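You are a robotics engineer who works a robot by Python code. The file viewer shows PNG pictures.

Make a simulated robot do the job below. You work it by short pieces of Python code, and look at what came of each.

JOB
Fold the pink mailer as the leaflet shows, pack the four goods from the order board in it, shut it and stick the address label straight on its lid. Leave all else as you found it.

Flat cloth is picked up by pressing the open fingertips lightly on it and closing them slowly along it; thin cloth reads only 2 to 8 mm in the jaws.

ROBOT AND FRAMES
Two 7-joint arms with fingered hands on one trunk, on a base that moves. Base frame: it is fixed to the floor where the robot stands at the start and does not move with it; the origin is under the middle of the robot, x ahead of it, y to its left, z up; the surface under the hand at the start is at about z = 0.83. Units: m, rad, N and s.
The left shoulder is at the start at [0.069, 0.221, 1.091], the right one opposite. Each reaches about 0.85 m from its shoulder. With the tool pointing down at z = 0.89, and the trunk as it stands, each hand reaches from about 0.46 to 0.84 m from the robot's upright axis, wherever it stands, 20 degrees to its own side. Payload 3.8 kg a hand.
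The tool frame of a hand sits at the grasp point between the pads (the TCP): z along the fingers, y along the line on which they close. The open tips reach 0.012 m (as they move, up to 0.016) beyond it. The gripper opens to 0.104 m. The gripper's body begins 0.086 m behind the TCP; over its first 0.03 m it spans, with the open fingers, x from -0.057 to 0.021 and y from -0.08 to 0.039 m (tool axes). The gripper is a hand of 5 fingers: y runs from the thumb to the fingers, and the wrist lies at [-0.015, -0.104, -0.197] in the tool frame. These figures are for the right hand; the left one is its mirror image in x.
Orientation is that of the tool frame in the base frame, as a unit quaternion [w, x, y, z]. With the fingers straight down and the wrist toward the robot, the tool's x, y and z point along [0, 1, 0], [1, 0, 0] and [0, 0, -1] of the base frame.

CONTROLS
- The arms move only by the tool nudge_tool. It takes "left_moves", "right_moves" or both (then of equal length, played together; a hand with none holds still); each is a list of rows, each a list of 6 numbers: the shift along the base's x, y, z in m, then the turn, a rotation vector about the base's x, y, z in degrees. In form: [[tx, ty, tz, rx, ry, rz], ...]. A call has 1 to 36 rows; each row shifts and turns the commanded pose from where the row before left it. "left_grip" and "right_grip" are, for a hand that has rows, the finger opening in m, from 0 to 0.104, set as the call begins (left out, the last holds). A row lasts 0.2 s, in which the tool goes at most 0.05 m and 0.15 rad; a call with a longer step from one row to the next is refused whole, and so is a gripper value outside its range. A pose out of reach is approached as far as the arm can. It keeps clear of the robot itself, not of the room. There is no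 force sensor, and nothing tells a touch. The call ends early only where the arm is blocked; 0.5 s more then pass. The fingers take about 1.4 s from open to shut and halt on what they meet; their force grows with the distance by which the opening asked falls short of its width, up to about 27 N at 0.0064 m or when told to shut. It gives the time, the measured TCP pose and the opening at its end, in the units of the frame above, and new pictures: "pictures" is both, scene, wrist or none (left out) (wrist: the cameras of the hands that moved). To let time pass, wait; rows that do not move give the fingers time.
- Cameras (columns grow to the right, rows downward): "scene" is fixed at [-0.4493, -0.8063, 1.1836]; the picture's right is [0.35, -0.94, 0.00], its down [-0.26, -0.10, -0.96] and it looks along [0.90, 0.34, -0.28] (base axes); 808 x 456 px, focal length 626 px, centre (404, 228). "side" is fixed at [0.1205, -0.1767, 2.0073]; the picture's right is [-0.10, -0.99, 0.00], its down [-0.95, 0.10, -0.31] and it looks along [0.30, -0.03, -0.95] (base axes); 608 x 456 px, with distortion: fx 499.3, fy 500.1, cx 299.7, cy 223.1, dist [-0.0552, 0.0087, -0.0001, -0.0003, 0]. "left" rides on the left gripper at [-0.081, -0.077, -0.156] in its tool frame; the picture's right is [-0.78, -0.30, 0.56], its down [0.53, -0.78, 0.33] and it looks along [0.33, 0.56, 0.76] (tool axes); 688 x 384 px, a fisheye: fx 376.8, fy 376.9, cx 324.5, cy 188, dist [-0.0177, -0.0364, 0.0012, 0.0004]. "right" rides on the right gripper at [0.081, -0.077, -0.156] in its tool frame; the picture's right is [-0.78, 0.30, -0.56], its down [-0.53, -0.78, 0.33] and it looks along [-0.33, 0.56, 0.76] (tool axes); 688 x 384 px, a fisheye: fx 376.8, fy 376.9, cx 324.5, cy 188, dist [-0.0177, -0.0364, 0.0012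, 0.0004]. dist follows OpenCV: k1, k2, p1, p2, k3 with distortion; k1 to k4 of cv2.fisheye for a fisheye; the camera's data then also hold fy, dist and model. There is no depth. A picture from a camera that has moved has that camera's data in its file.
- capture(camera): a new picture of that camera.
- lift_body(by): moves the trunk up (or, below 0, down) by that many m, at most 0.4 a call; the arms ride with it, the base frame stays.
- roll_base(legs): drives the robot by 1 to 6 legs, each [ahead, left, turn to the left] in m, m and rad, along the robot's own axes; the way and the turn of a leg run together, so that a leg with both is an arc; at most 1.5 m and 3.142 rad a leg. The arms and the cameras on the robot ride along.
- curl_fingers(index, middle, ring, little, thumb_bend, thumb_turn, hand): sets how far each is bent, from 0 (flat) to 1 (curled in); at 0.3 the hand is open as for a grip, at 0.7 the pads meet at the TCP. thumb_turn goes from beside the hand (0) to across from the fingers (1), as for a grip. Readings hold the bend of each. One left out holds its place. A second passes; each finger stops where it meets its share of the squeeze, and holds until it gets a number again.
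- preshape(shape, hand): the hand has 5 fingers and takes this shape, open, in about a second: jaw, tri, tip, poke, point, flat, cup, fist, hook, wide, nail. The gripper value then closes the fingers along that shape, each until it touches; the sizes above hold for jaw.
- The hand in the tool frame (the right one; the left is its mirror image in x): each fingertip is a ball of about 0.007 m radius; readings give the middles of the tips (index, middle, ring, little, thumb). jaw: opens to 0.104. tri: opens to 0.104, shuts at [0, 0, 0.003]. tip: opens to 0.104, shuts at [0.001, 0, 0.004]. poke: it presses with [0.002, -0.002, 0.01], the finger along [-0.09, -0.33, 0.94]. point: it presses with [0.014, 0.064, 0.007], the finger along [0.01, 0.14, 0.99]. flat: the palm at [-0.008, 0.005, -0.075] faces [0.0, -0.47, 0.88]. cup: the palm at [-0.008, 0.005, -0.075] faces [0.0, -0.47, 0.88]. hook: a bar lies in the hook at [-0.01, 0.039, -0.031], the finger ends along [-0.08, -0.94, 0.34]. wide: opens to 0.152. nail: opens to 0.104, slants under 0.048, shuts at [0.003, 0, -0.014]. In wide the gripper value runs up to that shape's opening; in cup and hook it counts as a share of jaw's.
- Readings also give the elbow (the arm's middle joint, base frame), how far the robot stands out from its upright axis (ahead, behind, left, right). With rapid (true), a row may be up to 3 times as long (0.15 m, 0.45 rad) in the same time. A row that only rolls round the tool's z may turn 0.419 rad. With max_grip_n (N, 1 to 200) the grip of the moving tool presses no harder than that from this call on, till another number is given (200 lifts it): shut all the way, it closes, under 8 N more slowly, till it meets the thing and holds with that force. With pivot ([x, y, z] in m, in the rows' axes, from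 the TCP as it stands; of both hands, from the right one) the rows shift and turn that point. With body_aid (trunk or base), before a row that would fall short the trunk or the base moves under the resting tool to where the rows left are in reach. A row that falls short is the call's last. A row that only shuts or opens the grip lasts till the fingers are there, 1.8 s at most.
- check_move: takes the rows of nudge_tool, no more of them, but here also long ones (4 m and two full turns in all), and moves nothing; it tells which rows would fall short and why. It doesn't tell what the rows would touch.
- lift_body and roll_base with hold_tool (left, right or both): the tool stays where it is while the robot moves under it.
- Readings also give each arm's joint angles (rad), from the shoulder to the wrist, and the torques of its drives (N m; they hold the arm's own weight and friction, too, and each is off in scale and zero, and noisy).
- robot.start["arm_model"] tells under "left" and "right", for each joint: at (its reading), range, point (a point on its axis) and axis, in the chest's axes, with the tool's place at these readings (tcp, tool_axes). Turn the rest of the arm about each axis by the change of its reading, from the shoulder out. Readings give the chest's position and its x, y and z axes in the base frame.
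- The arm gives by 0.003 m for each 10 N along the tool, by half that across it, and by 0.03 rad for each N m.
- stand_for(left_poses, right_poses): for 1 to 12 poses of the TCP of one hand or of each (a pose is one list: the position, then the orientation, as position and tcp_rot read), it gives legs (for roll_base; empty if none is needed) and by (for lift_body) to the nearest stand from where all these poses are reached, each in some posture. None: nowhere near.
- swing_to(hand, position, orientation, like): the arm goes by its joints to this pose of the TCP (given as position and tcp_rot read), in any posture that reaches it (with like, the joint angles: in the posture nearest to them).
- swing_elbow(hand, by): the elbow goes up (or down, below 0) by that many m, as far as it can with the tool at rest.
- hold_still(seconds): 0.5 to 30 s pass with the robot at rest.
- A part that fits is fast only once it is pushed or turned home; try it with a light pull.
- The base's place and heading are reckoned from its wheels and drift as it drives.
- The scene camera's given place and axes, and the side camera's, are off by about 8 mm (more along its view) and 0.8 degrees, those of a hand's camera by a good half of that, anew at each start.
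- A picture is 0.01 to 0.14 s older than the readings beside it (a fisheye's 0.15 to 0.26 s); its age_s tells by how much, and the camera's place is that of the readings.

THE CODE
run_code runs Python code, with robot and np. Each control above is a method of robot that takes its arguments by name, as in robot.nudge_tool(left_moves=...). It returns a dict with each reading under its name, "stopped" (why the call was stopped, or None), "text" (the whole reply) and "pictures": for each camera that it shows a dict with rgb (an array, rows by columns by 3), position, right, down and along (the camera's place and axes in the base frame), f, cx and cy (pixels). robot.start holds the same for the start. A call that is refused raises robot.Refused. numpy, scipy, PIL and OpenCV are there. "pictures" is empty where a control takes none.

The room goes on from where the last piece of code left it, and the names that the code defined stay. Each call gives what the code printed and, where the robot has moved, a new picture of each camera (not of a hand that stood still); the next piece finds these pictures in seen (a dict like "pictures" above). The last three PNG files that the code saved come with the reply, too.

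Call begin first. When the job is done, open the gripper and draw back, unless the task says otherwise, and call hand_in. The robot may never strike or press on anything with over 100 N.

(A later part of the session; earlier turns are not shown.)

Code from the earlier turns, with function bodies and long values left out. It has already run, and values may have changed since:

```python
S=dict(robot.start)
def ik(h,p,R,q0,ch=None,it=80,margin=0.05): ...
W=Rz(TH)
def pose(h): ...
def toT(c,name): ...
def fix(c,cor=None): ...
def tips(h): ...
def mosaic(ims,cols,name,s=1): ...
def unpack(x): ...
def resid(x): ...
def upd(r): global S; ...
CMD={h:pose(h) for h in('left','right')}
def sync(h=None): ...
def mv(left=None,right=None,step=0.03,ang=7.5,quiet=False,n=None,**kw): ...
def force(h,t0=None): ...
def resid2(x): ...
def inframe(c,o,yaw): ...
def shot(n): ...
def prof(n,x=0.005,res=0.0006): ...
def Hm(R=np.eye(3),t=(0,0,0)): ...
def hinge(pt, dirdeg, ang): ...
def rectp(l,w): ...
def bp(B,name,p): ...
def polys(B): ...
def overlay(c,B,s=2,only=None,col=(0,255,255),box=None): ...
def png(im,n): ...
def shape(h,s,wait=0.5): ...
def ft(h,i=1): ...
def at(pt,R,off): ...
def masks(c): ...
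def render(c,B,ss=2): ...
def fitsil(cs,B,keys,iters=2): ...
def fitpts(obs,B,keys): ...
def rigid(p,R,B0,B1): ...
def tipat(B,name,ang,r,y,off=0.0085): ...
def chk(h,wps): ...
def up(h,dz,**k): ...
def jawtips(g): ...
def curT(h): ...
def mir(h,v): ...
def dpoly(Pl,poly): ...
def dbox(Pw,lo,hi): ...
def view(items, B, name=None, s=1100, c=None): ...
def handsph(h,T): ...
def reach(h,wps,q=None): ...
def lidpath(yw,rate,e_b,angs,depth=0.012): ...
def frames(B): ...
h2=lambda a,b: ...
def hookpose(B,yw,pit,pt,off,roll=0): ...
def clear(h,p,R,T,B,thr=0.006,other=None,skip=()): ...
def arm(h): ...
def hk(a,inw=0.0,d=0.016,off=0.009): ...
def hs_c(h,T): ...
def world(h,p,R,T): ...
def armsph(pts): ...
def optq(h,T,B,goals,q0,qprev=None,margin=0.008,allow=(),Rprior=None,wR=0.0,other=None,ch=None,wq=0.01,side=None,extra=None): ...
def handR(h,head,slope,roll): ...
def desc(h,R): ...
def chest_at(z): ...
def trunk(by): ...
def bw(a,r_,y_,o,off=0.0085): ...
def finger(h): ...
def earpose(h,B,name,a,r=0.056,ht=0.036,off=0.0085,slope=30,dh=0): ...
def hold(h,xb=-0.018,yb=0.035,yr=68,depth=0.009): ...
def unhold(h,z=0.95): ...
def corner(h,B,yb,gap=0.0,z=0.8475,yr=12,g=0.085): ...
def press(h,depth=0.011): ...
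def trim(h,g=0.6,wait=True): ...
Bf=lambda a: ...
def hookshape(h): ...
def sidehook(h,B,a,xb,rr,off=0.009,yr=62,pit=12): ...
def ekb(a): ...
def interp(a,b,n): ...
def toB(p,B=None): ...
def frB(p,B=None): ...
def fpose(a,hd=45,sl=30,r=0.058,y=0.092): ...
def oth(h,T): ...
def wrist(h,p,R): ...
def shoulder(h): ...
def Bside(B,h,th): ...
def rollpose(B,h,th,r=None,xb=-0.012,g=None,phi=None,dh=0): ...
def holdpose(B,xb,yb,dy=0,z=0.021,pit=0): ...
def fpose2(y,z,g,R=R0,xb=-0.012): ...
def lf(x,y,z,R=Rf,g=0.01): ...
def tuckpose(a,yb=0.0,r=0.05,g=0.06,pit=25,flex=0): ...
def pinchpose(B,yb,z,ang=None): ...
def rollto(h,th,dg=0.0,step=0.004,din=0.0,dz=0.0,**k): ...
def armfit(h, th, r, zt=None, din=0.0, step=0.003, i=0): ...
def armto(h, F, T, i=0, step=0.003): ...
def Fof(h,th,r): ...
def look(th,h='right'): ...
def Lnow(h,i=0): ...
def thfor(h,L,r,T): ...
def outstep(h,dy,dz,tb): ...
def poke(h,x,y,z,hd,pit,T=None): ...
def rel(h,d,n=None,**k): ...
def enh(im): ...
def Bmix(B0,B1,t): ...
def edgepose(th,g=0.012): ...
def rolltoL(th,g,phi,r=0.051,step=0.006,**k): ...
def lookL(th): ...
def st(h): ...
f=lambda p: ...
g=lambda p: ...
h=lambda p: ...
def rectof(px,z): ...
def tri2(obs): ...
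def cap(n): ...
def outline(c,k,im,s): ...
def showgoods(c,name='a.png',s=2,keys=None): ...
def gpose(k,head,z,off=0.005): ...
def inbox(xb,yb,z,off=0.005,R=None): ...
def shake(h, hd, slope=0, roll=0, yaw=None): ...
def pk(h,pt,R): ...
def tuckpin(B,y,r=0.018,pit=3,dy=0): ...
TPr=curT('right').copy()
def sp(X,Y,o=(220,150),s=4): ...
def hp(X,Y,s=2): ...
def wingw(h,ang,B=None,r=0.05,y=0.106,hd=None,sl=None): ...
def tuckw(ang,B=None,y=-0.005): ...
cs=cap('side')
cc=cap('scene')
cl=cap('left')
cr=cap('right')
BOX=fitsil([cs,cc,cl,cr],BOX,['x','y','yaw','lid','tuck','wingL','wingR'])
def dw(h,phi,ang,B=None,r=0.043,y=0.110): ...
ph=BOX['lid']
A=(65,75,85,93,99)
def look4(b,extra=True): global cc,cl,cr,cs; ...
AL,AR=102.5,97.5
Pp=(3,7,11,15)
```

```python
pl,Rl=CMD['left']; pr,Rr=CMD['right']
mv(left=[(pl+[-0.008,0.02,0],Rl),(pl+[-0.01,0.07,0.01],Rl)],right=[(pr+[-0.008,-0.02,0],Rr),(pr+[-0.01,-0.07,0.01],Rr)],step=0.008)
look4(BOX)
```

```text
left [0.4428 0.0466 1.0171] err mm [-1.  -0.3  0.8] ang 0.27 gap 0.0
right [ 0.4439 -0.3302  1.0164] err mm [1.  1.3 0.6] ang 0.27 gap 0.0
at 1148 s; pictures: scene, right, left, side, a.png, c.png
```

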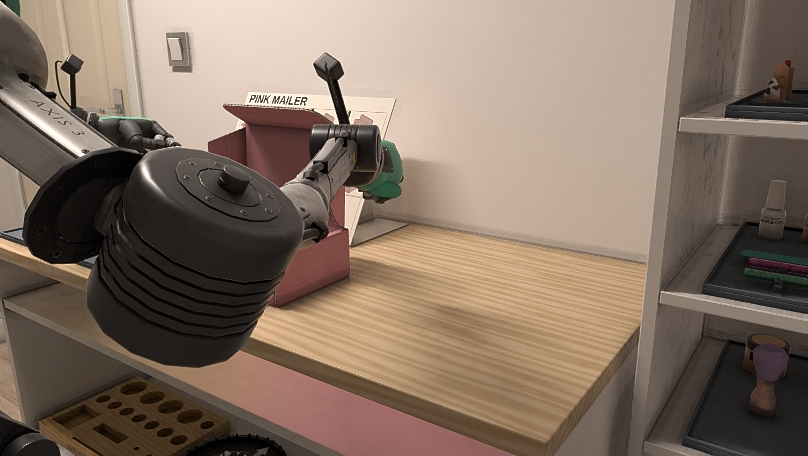

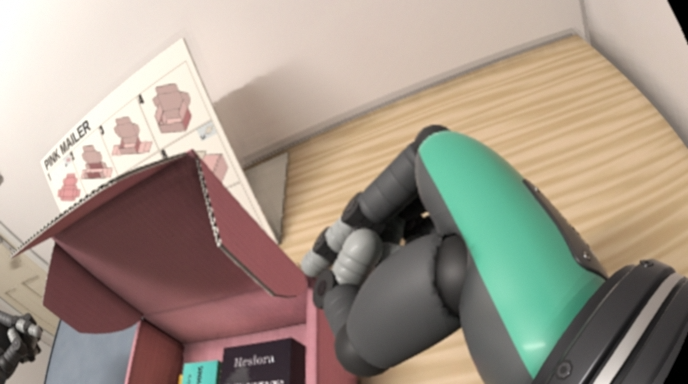

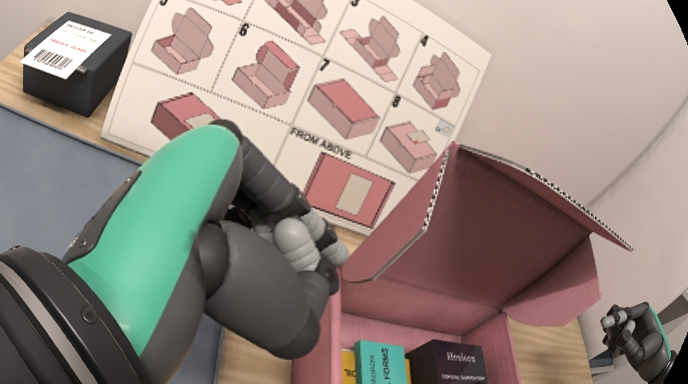

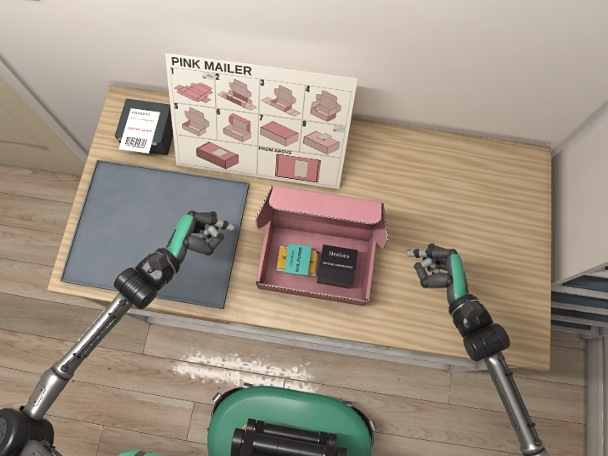

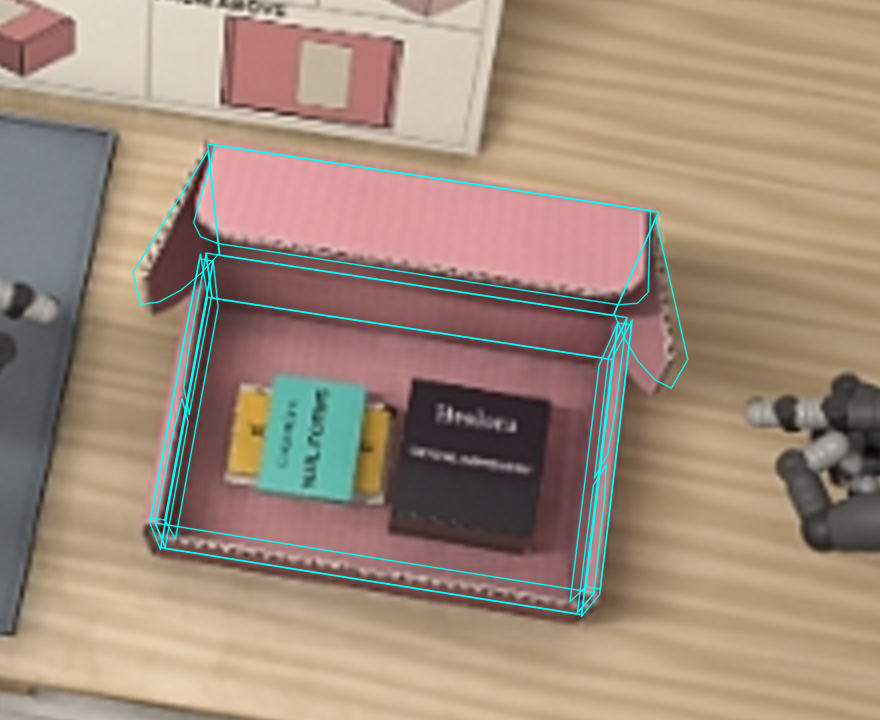

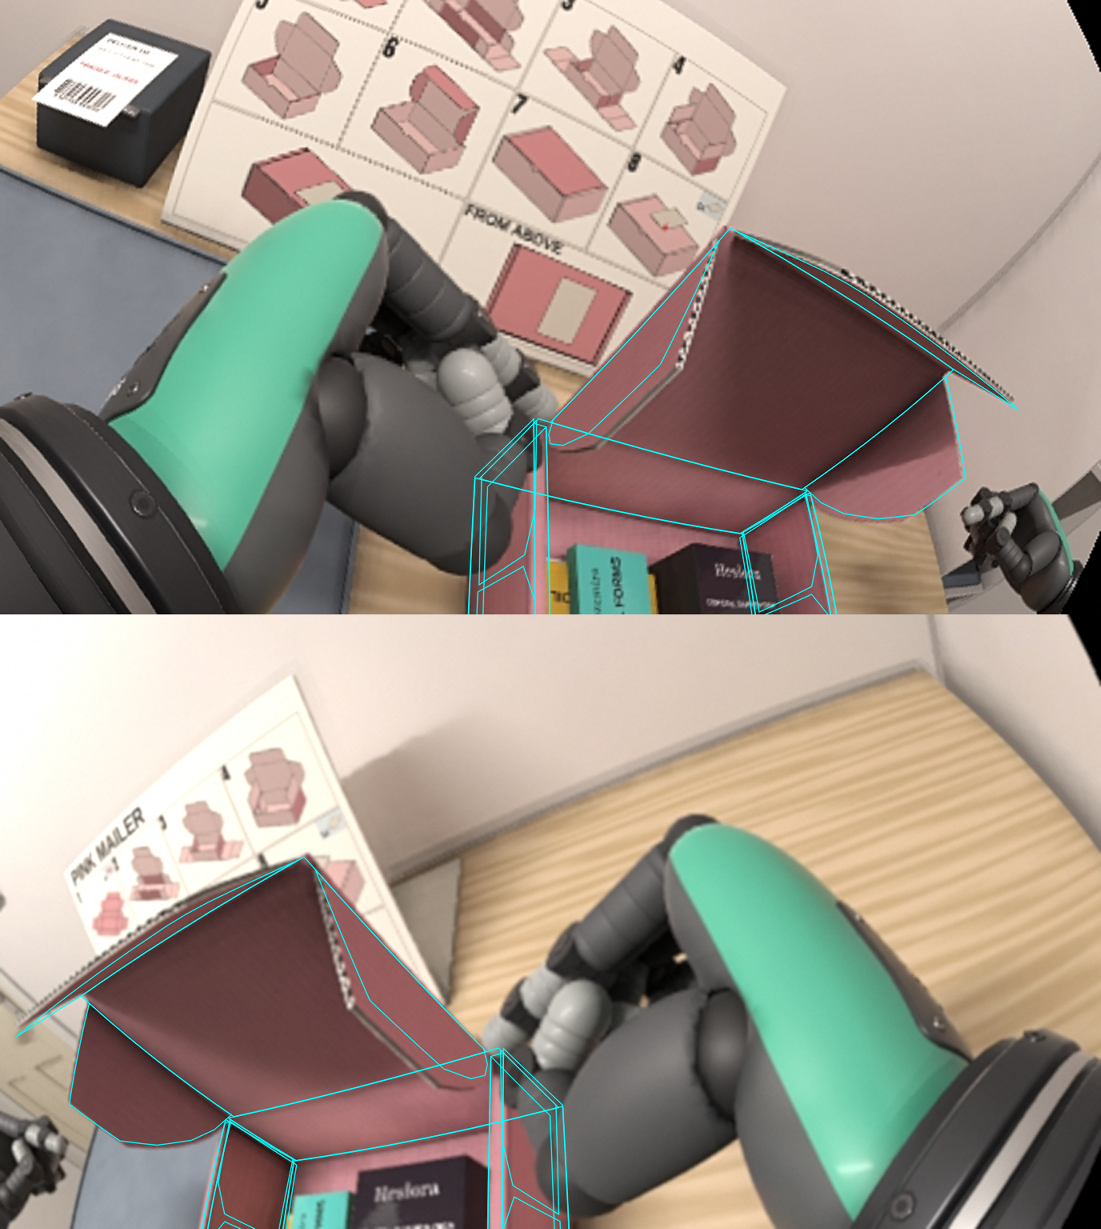

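```python
BOX.update(wingL=71,wingR=73)
GAP=0.044; TJ=jawtips(GAP)
def cornerw(h,phi,ang,s,B=None,r=0.045,y=0.112,back=0.0,out=0.0,TJ_=None):
    B=dict(B or BOX,lid=phi); T=(TJ if TJ_ is None else TJ_)*([1,1,1] if h=='right' else [-1,1,1]); sg=1 if h=='right' else -1
    F=frames(B)['lid']; X,Y,Z=F[:3,0],F[:3,1],F[:3,2]
    th=tipat(B,'wingR' if h=='right' else 'wingL',ang,r,sg*y)
    depth=(th-F[:3,3])@Z+0.0085
    def Rof(b):
        ty=-Z*np.cos(b)+sg*Y*np.sin(b); z0=sg*Y*np.cos(b)+Z*np.sin(b)
        tz=z0*np.cos(np.radians(s))-X*np.sin(np.radians(s)); return np.stack([np.cross(ty,tz),ty,tz],1)
    from scipy.optimize import brentq
    b=brentq(lambda b:-(Rof(b)@(T[0]-T[4]))@Z-depth,0.06,1.3); R=Rof(b)
    return th-R@T[4]-Z*back-sg*Y*out,R
for s0,s1 in [(15,35),(25,45),(30,55),(20,60)]:
  for h_ in ('left','right'):
    q=np.array(S[h_+'_joint angles']); out=[]
    ph_=(-1,15,30,45,55)
    ws=[cornerw(h_,phi,98,s0+(s1-s0)*phi/55) for phi in ph_]
    for w in interp(CMD[h_],ws[0],4): q,e=ik(h_,*w,q)
    for w,phi in zip(ws,ph_):
        q,e=ik(h_,*w,q); d=clear(h_,*w,TJ,dict(BOX,lid=phi,wingL=98,wingR=98),thr=0.008)
        if h_=='right' or phi in(-1,55): print(s0,s1,h_,phi,round(e*1000),q.round(2),wrist(h_,*w).round(3),d)
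```

```text
15 35 left -1 0 [ 0.95  0.51 -0.62  0.91  2.1  -1.18 -0.01] [0.485 0.186 1.06 ] {'index_tip/lid': 0, 'middle_tip/lid': 1, 'ring_tip/lid': 4, 'ring_tip/wingL': 8, 'thumb_tip/wingL': 0}
15 35 left 55 0 [ 0.19  0.59 -0.23  1.69  2.09 -0.68 -1.1 ] [0.318 0.164 0.989] {'index_tip/lid': 0, 'middle_tip/lid': 3, 'ring_tip/lid': 7, 'ring_tip/wingL': 7, 'thumb_tip/wingL': 0}
15 35 right -1 0 [ 0.98  0.46 -0.63  0.87  2.09 -1.19 -0.02] [ 0.48  -0.468  1.06 ] {'index_tip/lid': 0, 'middle_tip/lid': 1, 'ring_tip/lid': 4, 'ring_tip/wingR': 8, 'thumb_tip/wingR': 0}
15 35 right 15 0 [ 0.78  0.59 -0.57  1.22  2.06 -1.01 -0.2 ] [ 0.433 -0.463  1.062] {'index_tip/lid': 0, 'middle_tip/lid': 2, 'ring_tip/lid': 5, 'ring_tip/wingR': 7, 'thumb_tip/wingR': 0}
15 35 right 30 0 [ 0.58  0.66 -0.48  1.47  2.04 -0.84 -0.45] [ 0.385 -0.457  1.048] {'index_tip/lid': 0, 'middle_tip/lid': 2, 'ring_tip/lid': 6, 'ring_tip/wingR': 7, 'thumb_tip/wingR': 0}
15 35 right 45 0 [ 0.36  0.65 -0.36  1.62  2.05 -0.72 -0.8 ] [ 0.34  -0.449  1.018] {'index_tip/lid': 0, 'middle_tip/lid': 3, 'ring_tip/lid': 7, 'ring_tip/wingR': 7, 'thumb_tip/wingR': 0}
15 35 right 55 0 [ 0.22  0.57 -0.26  1.67  2.07 -0.69 -1.1 ] [ 0.313 -0.443  0.989] {'index_tip/lid': 0, 'middle_tip/lid': 3, 'ring_tip/lid': 7, 'ring_tip/wingR': 7, 'thumb_tip/wingR': 0}
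25 45 left -1 0 [ 0.97  0.56 -0.67  1.03  1.98 -1.12  0.06] [0.481 0.177 1.094] {'index_tip/lid': 0, 'middle_tip/lid': 2, 'ring_tip/lid': 6, 'ring_tip/wingL': 7, 'thumb_tip/wingL': 0}
25 45 left 55 0 [ 0.12  0.66 -0.27  1.83  1.96 -0.45 -1.05] [0.29  0.145 1.   ] {'index_tip/lid': 0, 'middle_tip/lid': 4, 'middle_tip/wingL': 8, 'thumb_tip/wingL': 0}
25 45 right -1 0 [ 1.    0.52 -0.68  0.99  1.97 -1.13  0.05] [ 0.476 -0.459  1.094] {'index_tip/lid': 0, 'middle_tip/lid': 2, 'ring_tip/lid': 6, 'ring_tip/wingR': 7, 'thumb_tip/wingR': 0}
25 45 right 15 0 [ 0.8   0.68 -0.63  1.37  1.91 -0.9  -0.1 ] [ 0.419 -0.451  1.092] {'index_tip/lid': 0, 'middle_tip/lid': 3, 'ring_tip/lid': 7, 'ring_tip/wingR': 7, 'thumb_tip/wingR': 0}
25 45 right 30 0 [ 0.58  0.76 -0.55  1.62  1.87 -0.68 -0.31] [ 0.364 -0.442  1.072] {'index_tip/lid': 0, 'middle_tip/lid': 3, 'ring_tip/lid': 7, 'ring_tip/wingR': 7, 'thumb_tip/wingR': 0}
25 45 right 45 0 [ 0.34  0.76 -0.43  1.78  1.88 -0.48 -0.67] [ 0.314 -0.432  1.034] {'index_tip/lid': 0, 'middle_tip/lid': 4, 'middle_tip/wingR': 8, 'thumb_tip/wingR': 0}
25 45 right 55 0 [ 0.16  0.64 -0.31  1.82  1.94 -0.45 -1.04] [ 0.286 -0.424  1.   ] {'index_tip/lid': 0, 'middle_tip/lid': 4, 'middle_tip/wingR': 8, 'thumb_tip/wingR': 0}
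30 55 left -1 0 [ 0.99  0.59 -0.7   1.08  1.91 -1.1   0.09] [0.478 0.171 1.11 ] {'index_tip/lid': 0, 'middle_tip/lid': 3, 'ring_tip/lid': 6, 'ring_tip/wingL': 7, 'thumb_tip/wingL': 0}
30 55 left 55 0 [ 0.33  1.   -0.71  1.95  1.4   0.08 -0.35] [0.265 0.121 1.007] {'index_tip/lid': 0, 'middle_tip/lid': 4, 'middle_tip/wingL': 7, 'thumb_tip/wingL': 0}
30 55 right -1 0 [ 1.01  0.55 -0.71  1.05  1.9  -1.11  0.09] [ 0.473 -0.453  1.11 ] {'index_tip/lid': 0, 'middle_tip/lid': 3, 'ring_tip/lid': 6, 'ring_tip/wingR': 7, 'thumb_tip/wingR': 0}
30 55 right 15 0 [ 0.82  0.73 -0.68  1.45  1.8  -0.85 -0.01] [ 0.41  -0.441  1.109] {'index_tip/lid': 0, 'middle_tip/lid': 3, 'ring_tip/lid': 7, 'ring_tip/wingR': 7, 'thumb_tip/wingR': 0}
30 55 right 30 0 [ 0.63  0.85 -0.65  1.73  1.67 -0.56 -0.13] [ 0.348 -0.427  1.088] {'index_tip/lid': 0, 'middle_tip/lid': 4, 'middle_tip/wingR': 8, 'thumb_tip/wingR': 0}
30 55 right 45 0 [ 0.42  0.92 -0.64  1.9   1.51 -0.22 -0.27] [ 0.292 -0.411  1.046] {'index_tip/lid': 0, 'middle_tip/lid': 4, 'middle_tip/wingR': 7, 'thumb_tip/wingR': 0}
30 55 right 55 0 [ 0.37  0.97 -0.74  1.94  1.4   0.06 -0.36] [ 0.261 -0.4    1.007] {'index_tip/lid': 0, 'middle_tip/lid': 4, 'middle_tip/wingR': 7, 'thumb_tip/wingR': 0}
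20 60 left -1 0 [ 0.96  0.53 -0.64  0.96  2.05 -1.15  0.02] [0.483 0.183 1.076] {'index_tip/lid': 0, 'middle_tip/lid': 2, 'ring_tip/lid': 5, 'ring_tip/wingL': 7, 'thumb_tip/wingL': 0}
20 60 left 55 0 [ 0.1   0.78 -0.41  2.    0.76 -0.12  0.03] [0.254 0.108 1.009] {'index_tip/lid': 0, 'middle_tip/lid': 4, 'middle_tip/wingL': 7, 'thumb_tip/wingL': 0}
20 60 right -1 0 [ 0.98  0.49 -0.65  0.93  2.03 -1.16  0.01] [ 0.479 -0.465  1.076] {'index_tip/lid': 0, 'middle_tip/lid': 2, 'ring_tip/lid': 5, 'ring_tip/wingR': 7, 'thumb_tip/wingR': 0}
20 60 right 15 0 [ 0.8   0.68 -0.63  1.38  1.91 -0.9  -0.09] [ 0.418 -0.451  1.093] {'index_tip/lid': 0, 'middle_tip/lid': 3, 'ring_tip/lid': 7, 'ring_tip/wingR': 7, 'thumb_tip/wingR': 0}
20 60 right 30 0 [ 0.61  0.83 -0.62  1.7   1.73 -0.58 -0.18] [ 0.352 -0.431  1.084] {'index_tip/lid': 0, 'middle_tip/lid': 4, 'middle_tip/wingR': 8, 'thumb_tip/wingR': 0}
20 60 right 45 0 [ 0.41  0.92 -0.63  1.92  1.26 -0.22 -0.06] [ 0.287 -0.406  1.048] {'index_tip/lid': 0, 'middle_tip/lid': 4, 'middle_tip/wingR': 7, 'thumb_tip/wingR': 0}
20 60 right 55 0 [ 0.14  0.76 -0.45  1.98  0.77 -0.12  0.02] [ 0.25  -0.386  1.009] {'index_tip/lid': 0, 'middle_tip/lid': 5, 'middle_tip/wingR': 7, 'thumb_tip/wingR': 0}
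at 1148 s; pictures: none, as the robot has not moved
```

```python
shape('left','jaw',0); shape('right','jaw',0.5)
sl=lambda phi: 20+15*max(phi,0)/55
ph=BOX['lid']
pre={h_:cornerw(h_,ph,98,sl(ph),back=0.004,out=0.07) for h_ in ('left','right')}
for h_ in pre:
    chk(h_,[pre[h_]])
    for q in interp(CMD[h_],pre[h_],5):
        d=clear(h_,*q,jawtips(0.104),BOX,thr=0.015)
        if d: print(h_,q[0],d)
mv(left=[(None,None)],right=[(None,None)],left_grip=GAP,right_grip=GAP,quiet=True,n=4)
mv(left=[pre['left']],right=[pre['right']],step=0.02,ang=5); trim('left',0.6); trim('right',0.6,False)
print(curT('left'),curT('right'),TJ)
look4(BOX)
```

```text
['every row is in reach']
['every row is in reach']
left [0.5155 0.0387 1.0237] err mm [-0.3  1.1  0.1] ang 0.18 gap 0.0434
right [ 0.5137 -0.3191  1.0232] err mm [ 0.5  0.9 -0.4] ang 0.13 gap 0.0429
[[ 0.0058  0.0289  0.0043]
 [-0.0105  0.0292  0.0037]
 [-0.0274  0.0295 -0.0001]
 [-0.0418  0.0309 -0.0122]
 [-0.0005 -0.0295  0.0029]] [[ 0.0059  0.0276  0.0045]
 [-0.0114  0.0288  0.0037]
 [-0.0277  0.0297  0.001 ]
 [-0.0418  0.0321 -0.0118]
 [-0.0001 -0.03    0.0026]] [[ 0.006   0.0295  0.0035]
 [-0.011   0.0295  0.004 ]
 [-0.0275  0.0295  0.    ]
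 [-0.043   0.0295 -0.0152]
 [ 0.     -0.0295  0.002 ]]
at 1156 s; pictures: scene, right, left, side, a.png, c.png
```

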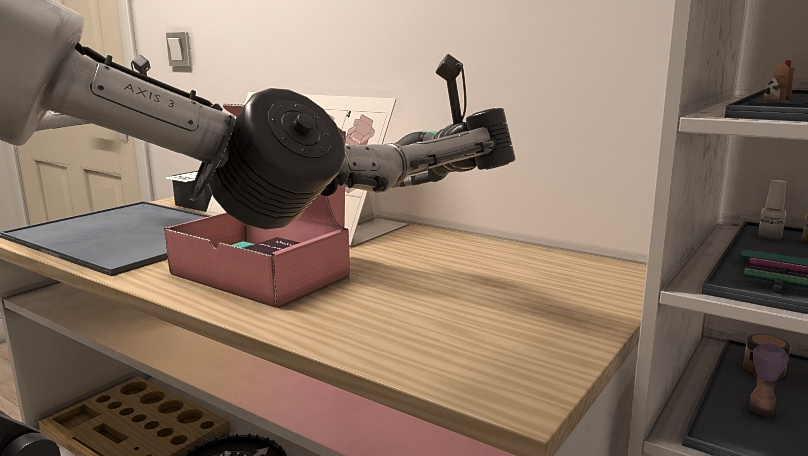

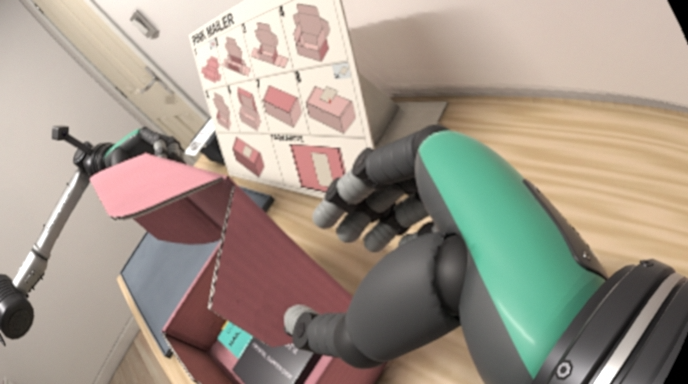

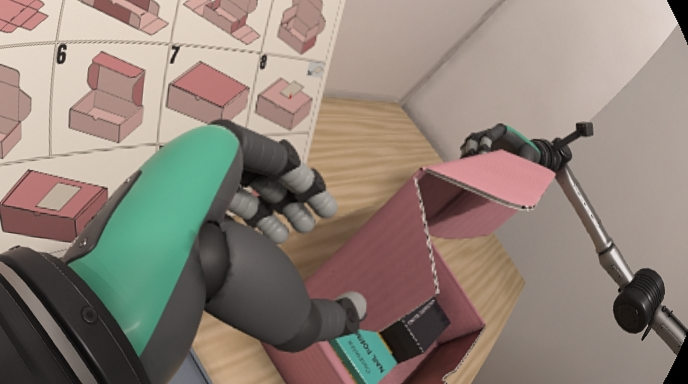

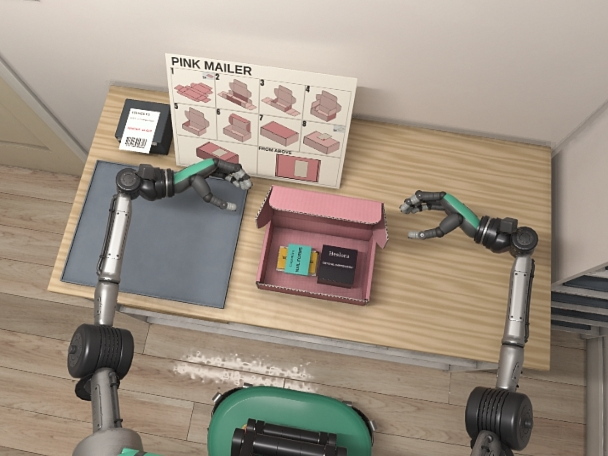

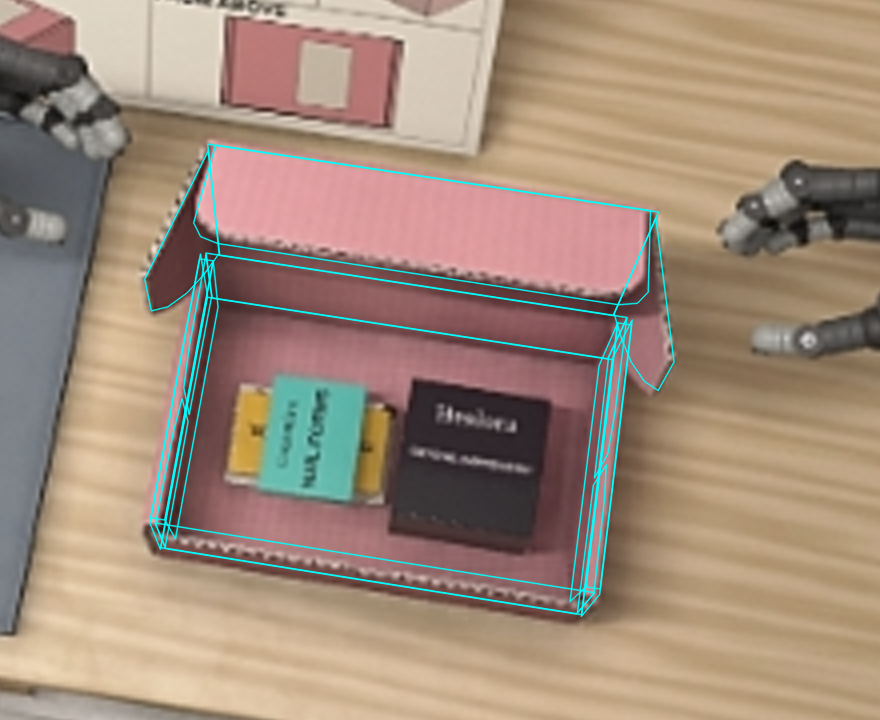

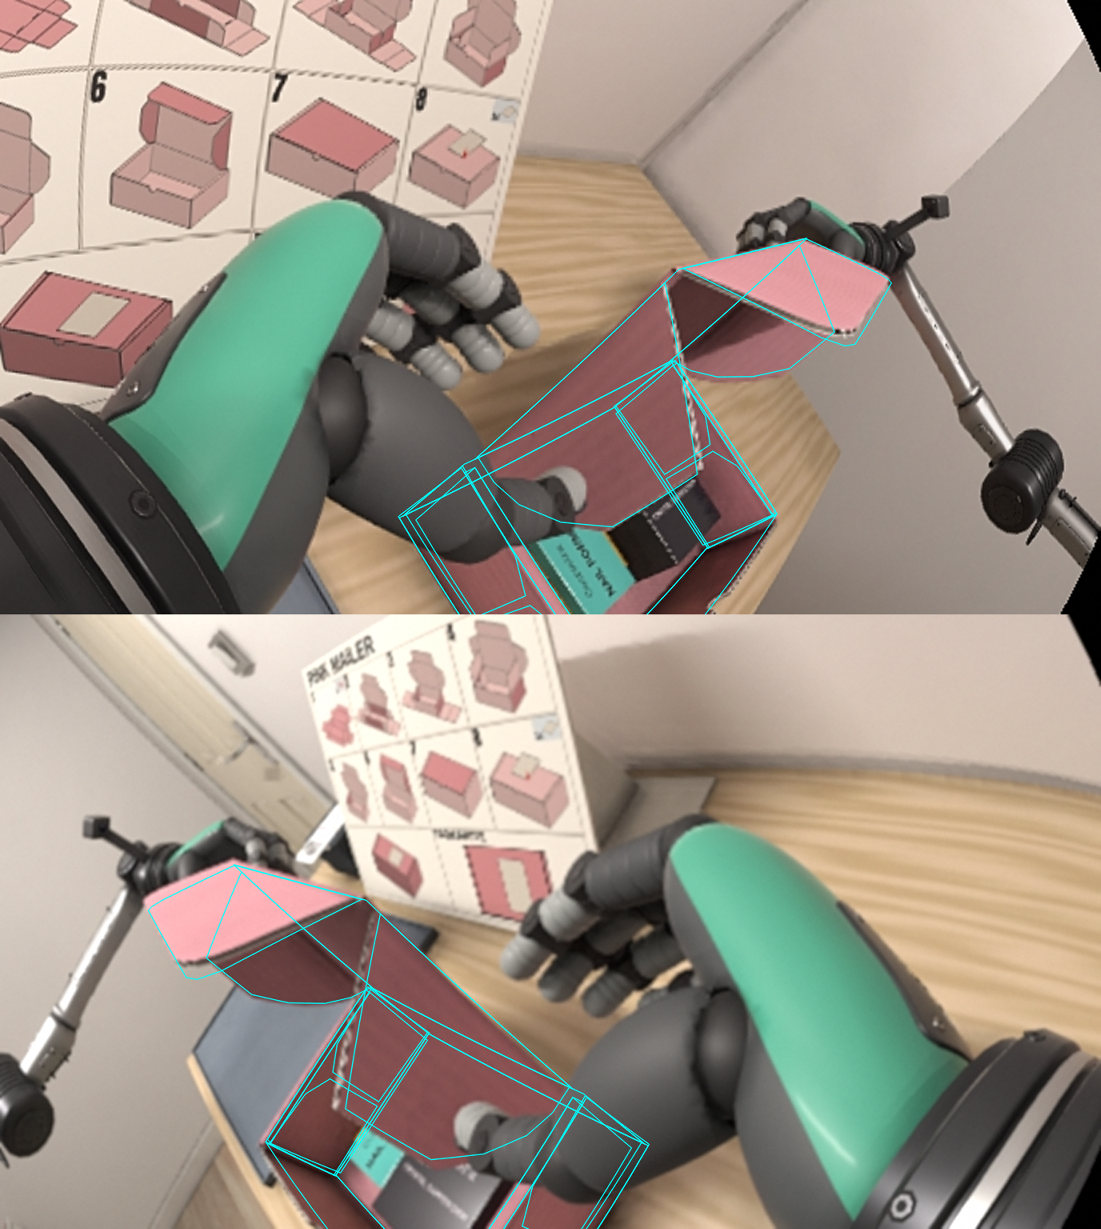

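```python
AL,AR=101,97
def both(phi,back=0.0,out=0.0,B=None): return cornerw('left',phi,AL,sl(phi),B,back=back,out=out),cornerw('right',phi,AR,sl(phi),B,back=back,out=out)
ws=[both(ph,0.004,0.03),both(ph,0.004,0.0),both(ph)]
mv(left=[w[0] for w in ws],right=[w[1] for w in ws],step=0.005)
look4(dict(BOX,wingL=97,wingR=97))
```

```text
left [ 0.5122 -0.033   1.0244] err mm [1.  1.7 0.6] ang 0.29 gap 0.0438
right [ 0.5094 -0.2517  1.0232] err mm [-0.3 -0.9 -0.6] ang 0.3 gap 0.0434
at 1161 s; pictures: scene, right, left, side, a.png, c.png
```

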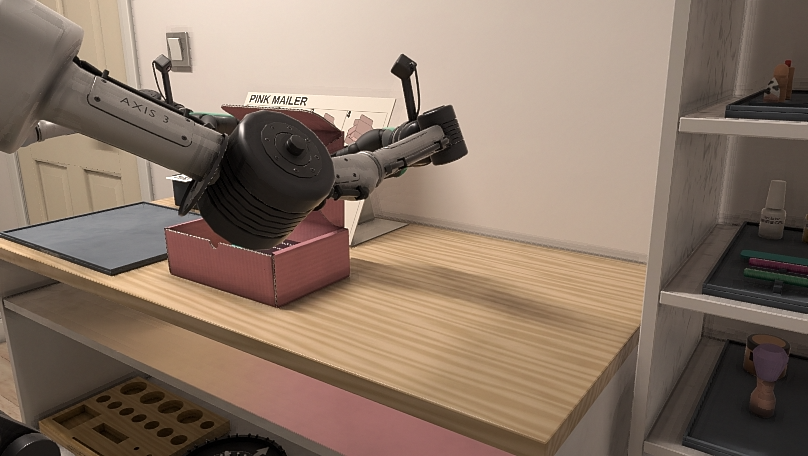

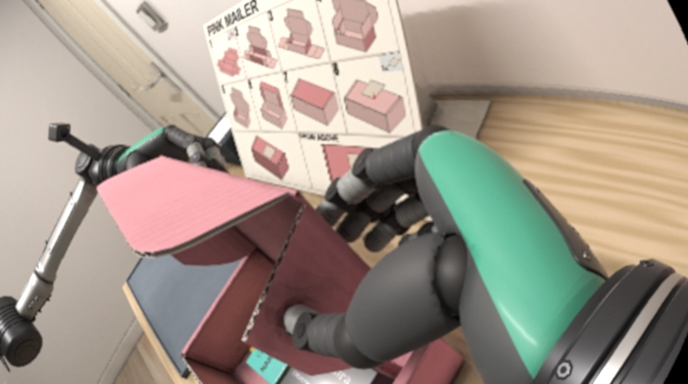

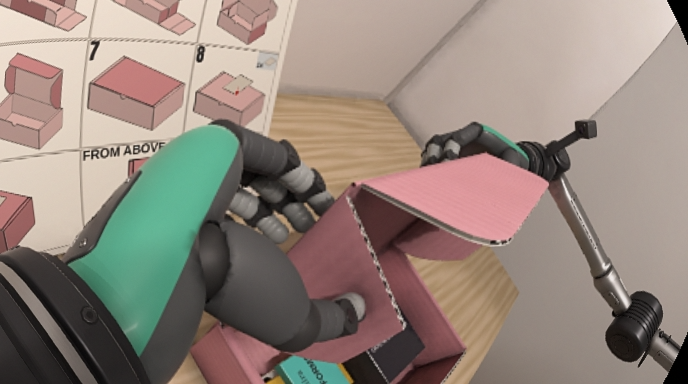

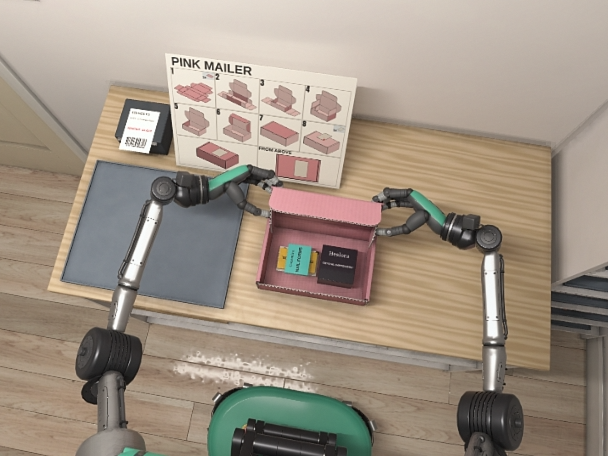

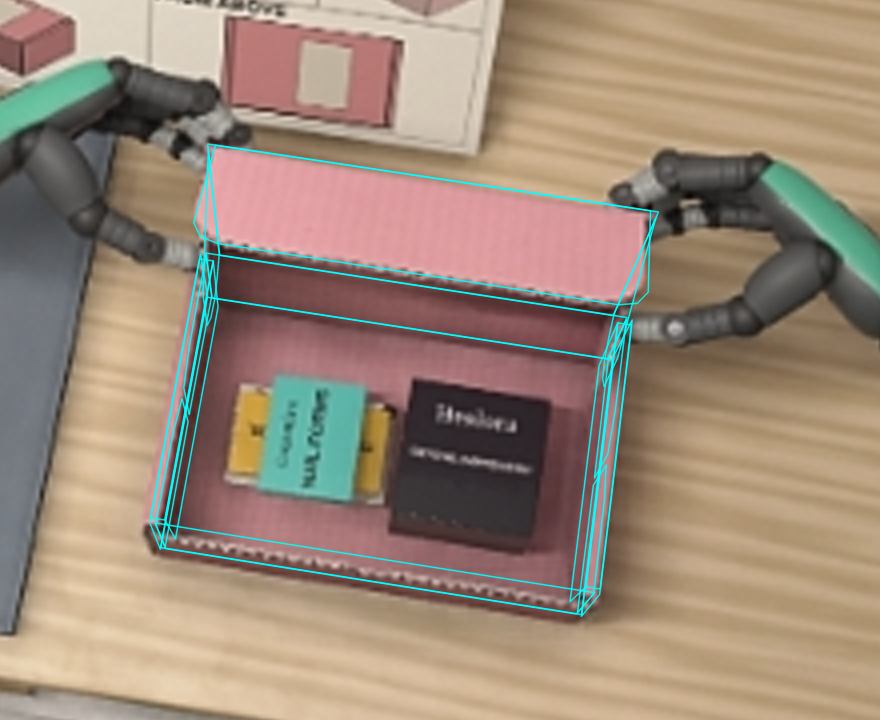

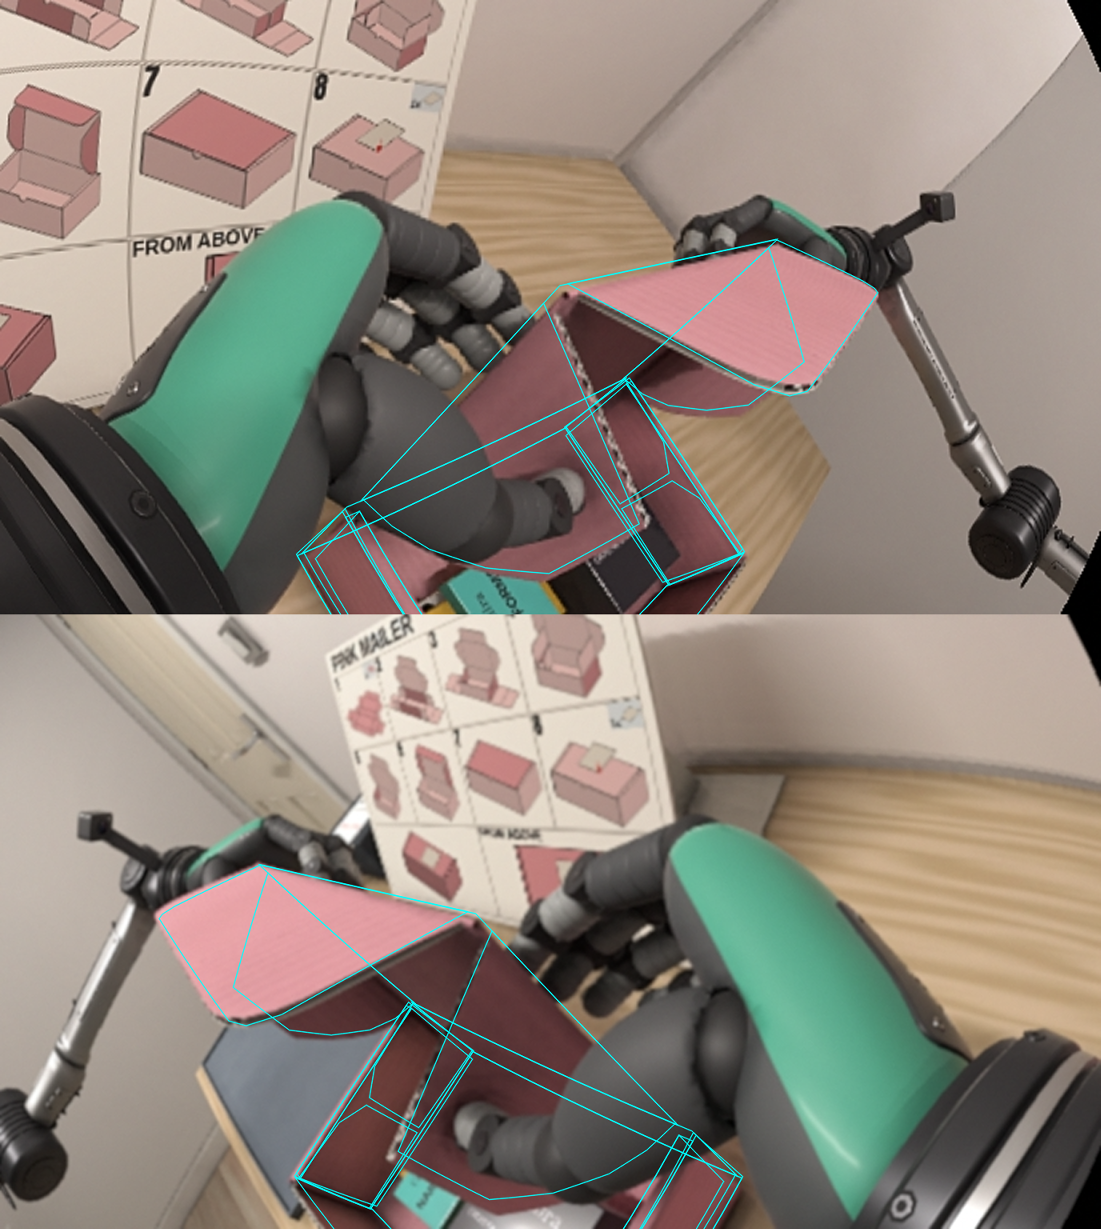

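```python
def closeto(ps,**k):
    ws=[both(a,**k) for a in ps]; mv(left=[w[0] for w in ws],right=[w[1] for w in ws],step=0.004,ang=2)
closeto((3,7,12))
print(curT('left')[[0,1,4]],curT('right')[[0,1,4]])
look4(dict(BOX,lid=12,wingL=97,wingR=97))
```

```text
left [ 0.4869 -0.0346  1.0203] err mm [ 0.5 -0.1  2.1] ang 0.3 gap 0.0446
right [ 0.484  -0.2508  1.0208] err mm [-0.8 -0.2  2.6] ang 0.28 gap 0.0438
[[ 0.0058  0.0289  0.0043]
 [-0.0105  0.0292  0.0037]
 [-0.0005 -0.0295  0.0029]] [[ 0.0062  0.0302  0.0046]
 [-0.0114  0.0288  0.0037]
 [-0.0001 -0.03    0.0026]]
at 1163 s; pictures: scene, right, left, side, a.png, c.png
```

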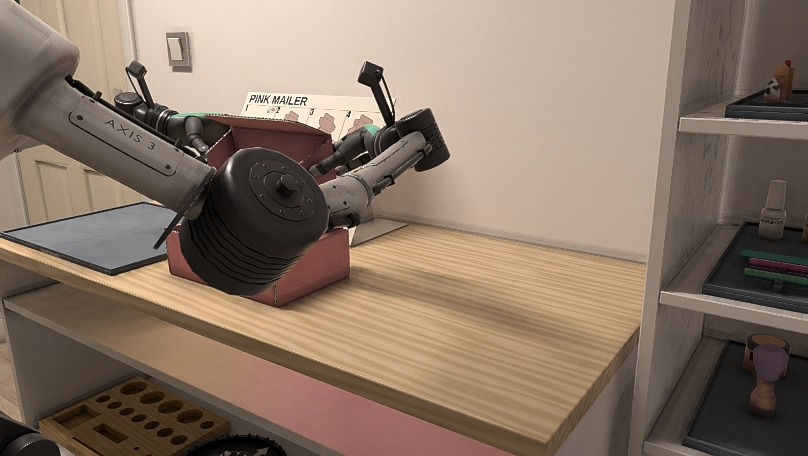

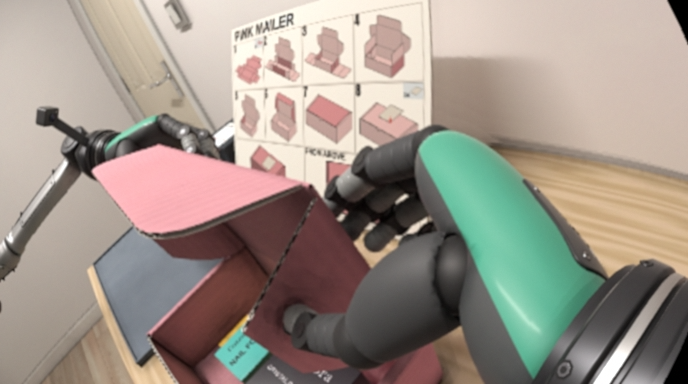

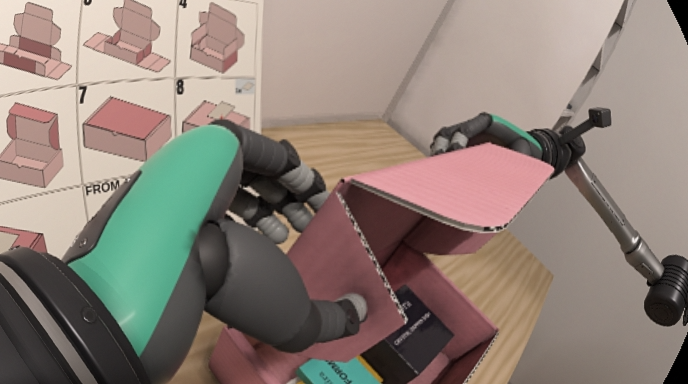

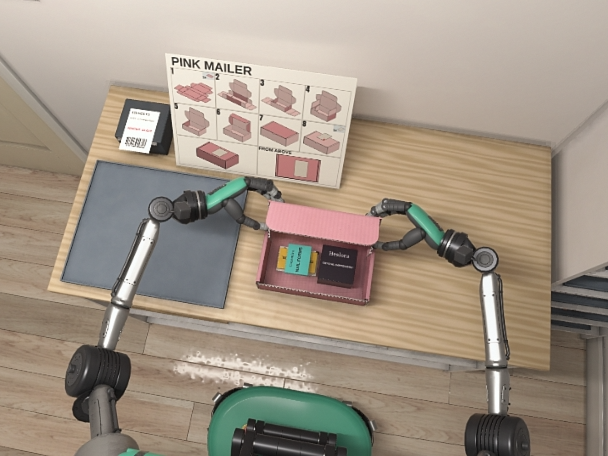

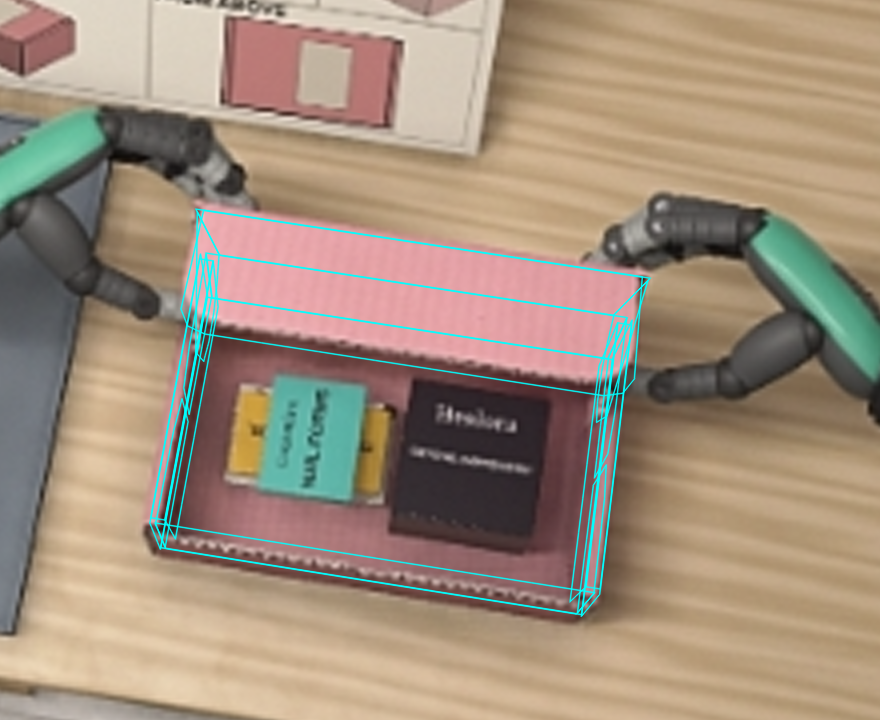

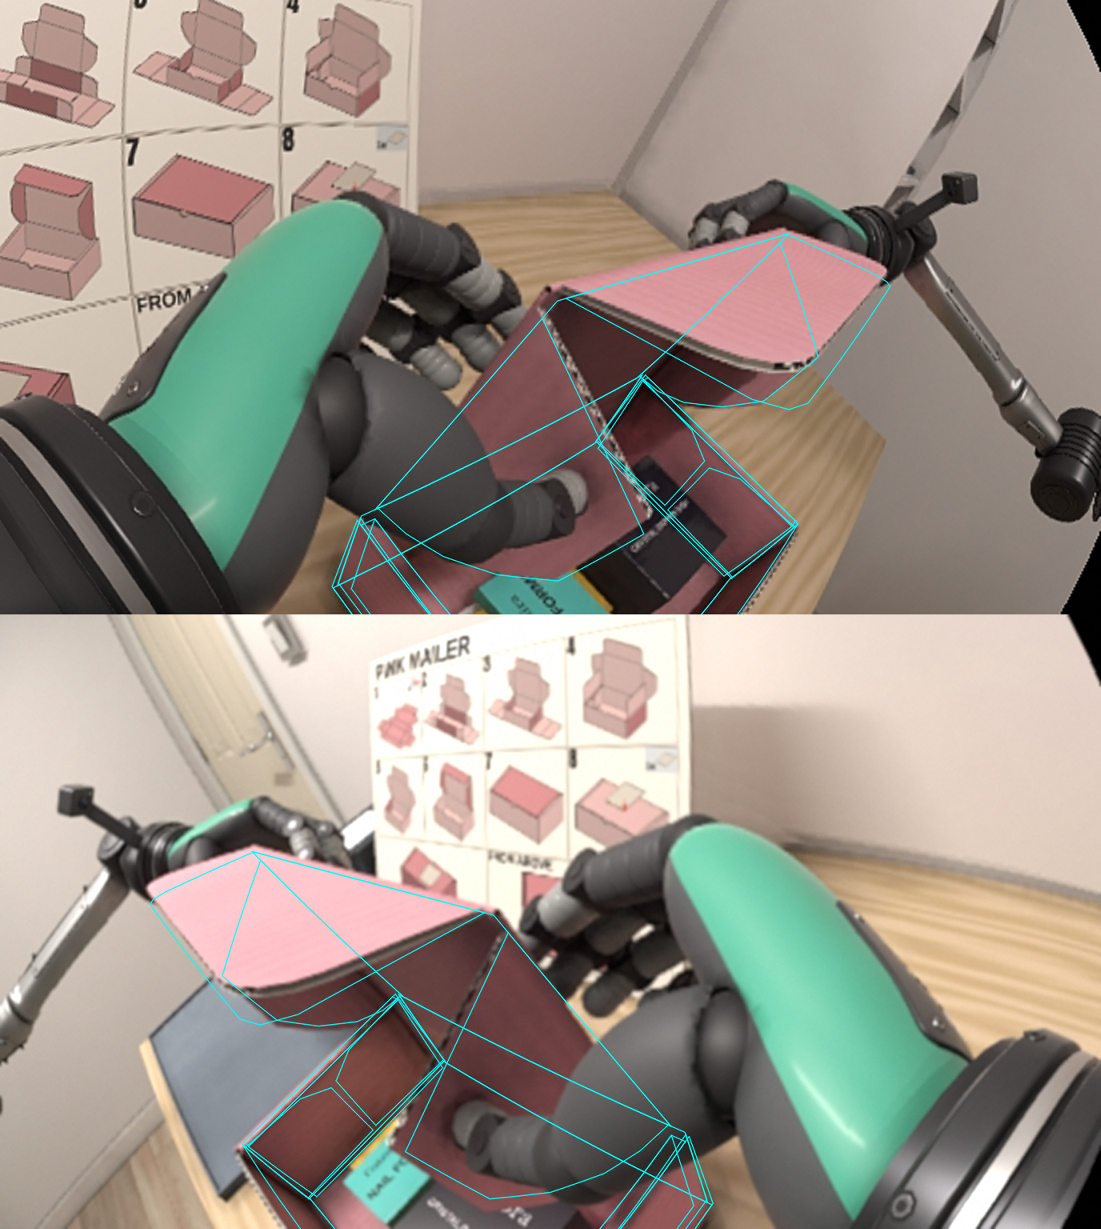

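```python
closeto((18,24,30))
print(curT('left')[[0,1,4]],curT('right')[[0,1,4]])
look4(dict(BOX,lid=29,wingL=97,wingR=97,tuck=61))
```

```text
left [ 0.4553 -0.0324  1.0015] err mm [0.5 1.7 0.1] ang 0.12 gap 0.0447
right [ 0.4525 -0.2501  1.0005] err mm [-0.8  0.4 -1. ] ang 0.19 gap 0.0435
[[ 0.0054  0.029   0.0025]
 [-0.0105  0.0292  0.0037]
 [ 0.0007 -0.0311  0.003 ]] [[ 0.0053  0.0295  0.0044]
 [-0.0114  0.0288  0.0037]
 [-0.0001 -0.03    0.0026]]
at 1166 s; pictures: scene, right, left, side, a.png, c.png
```

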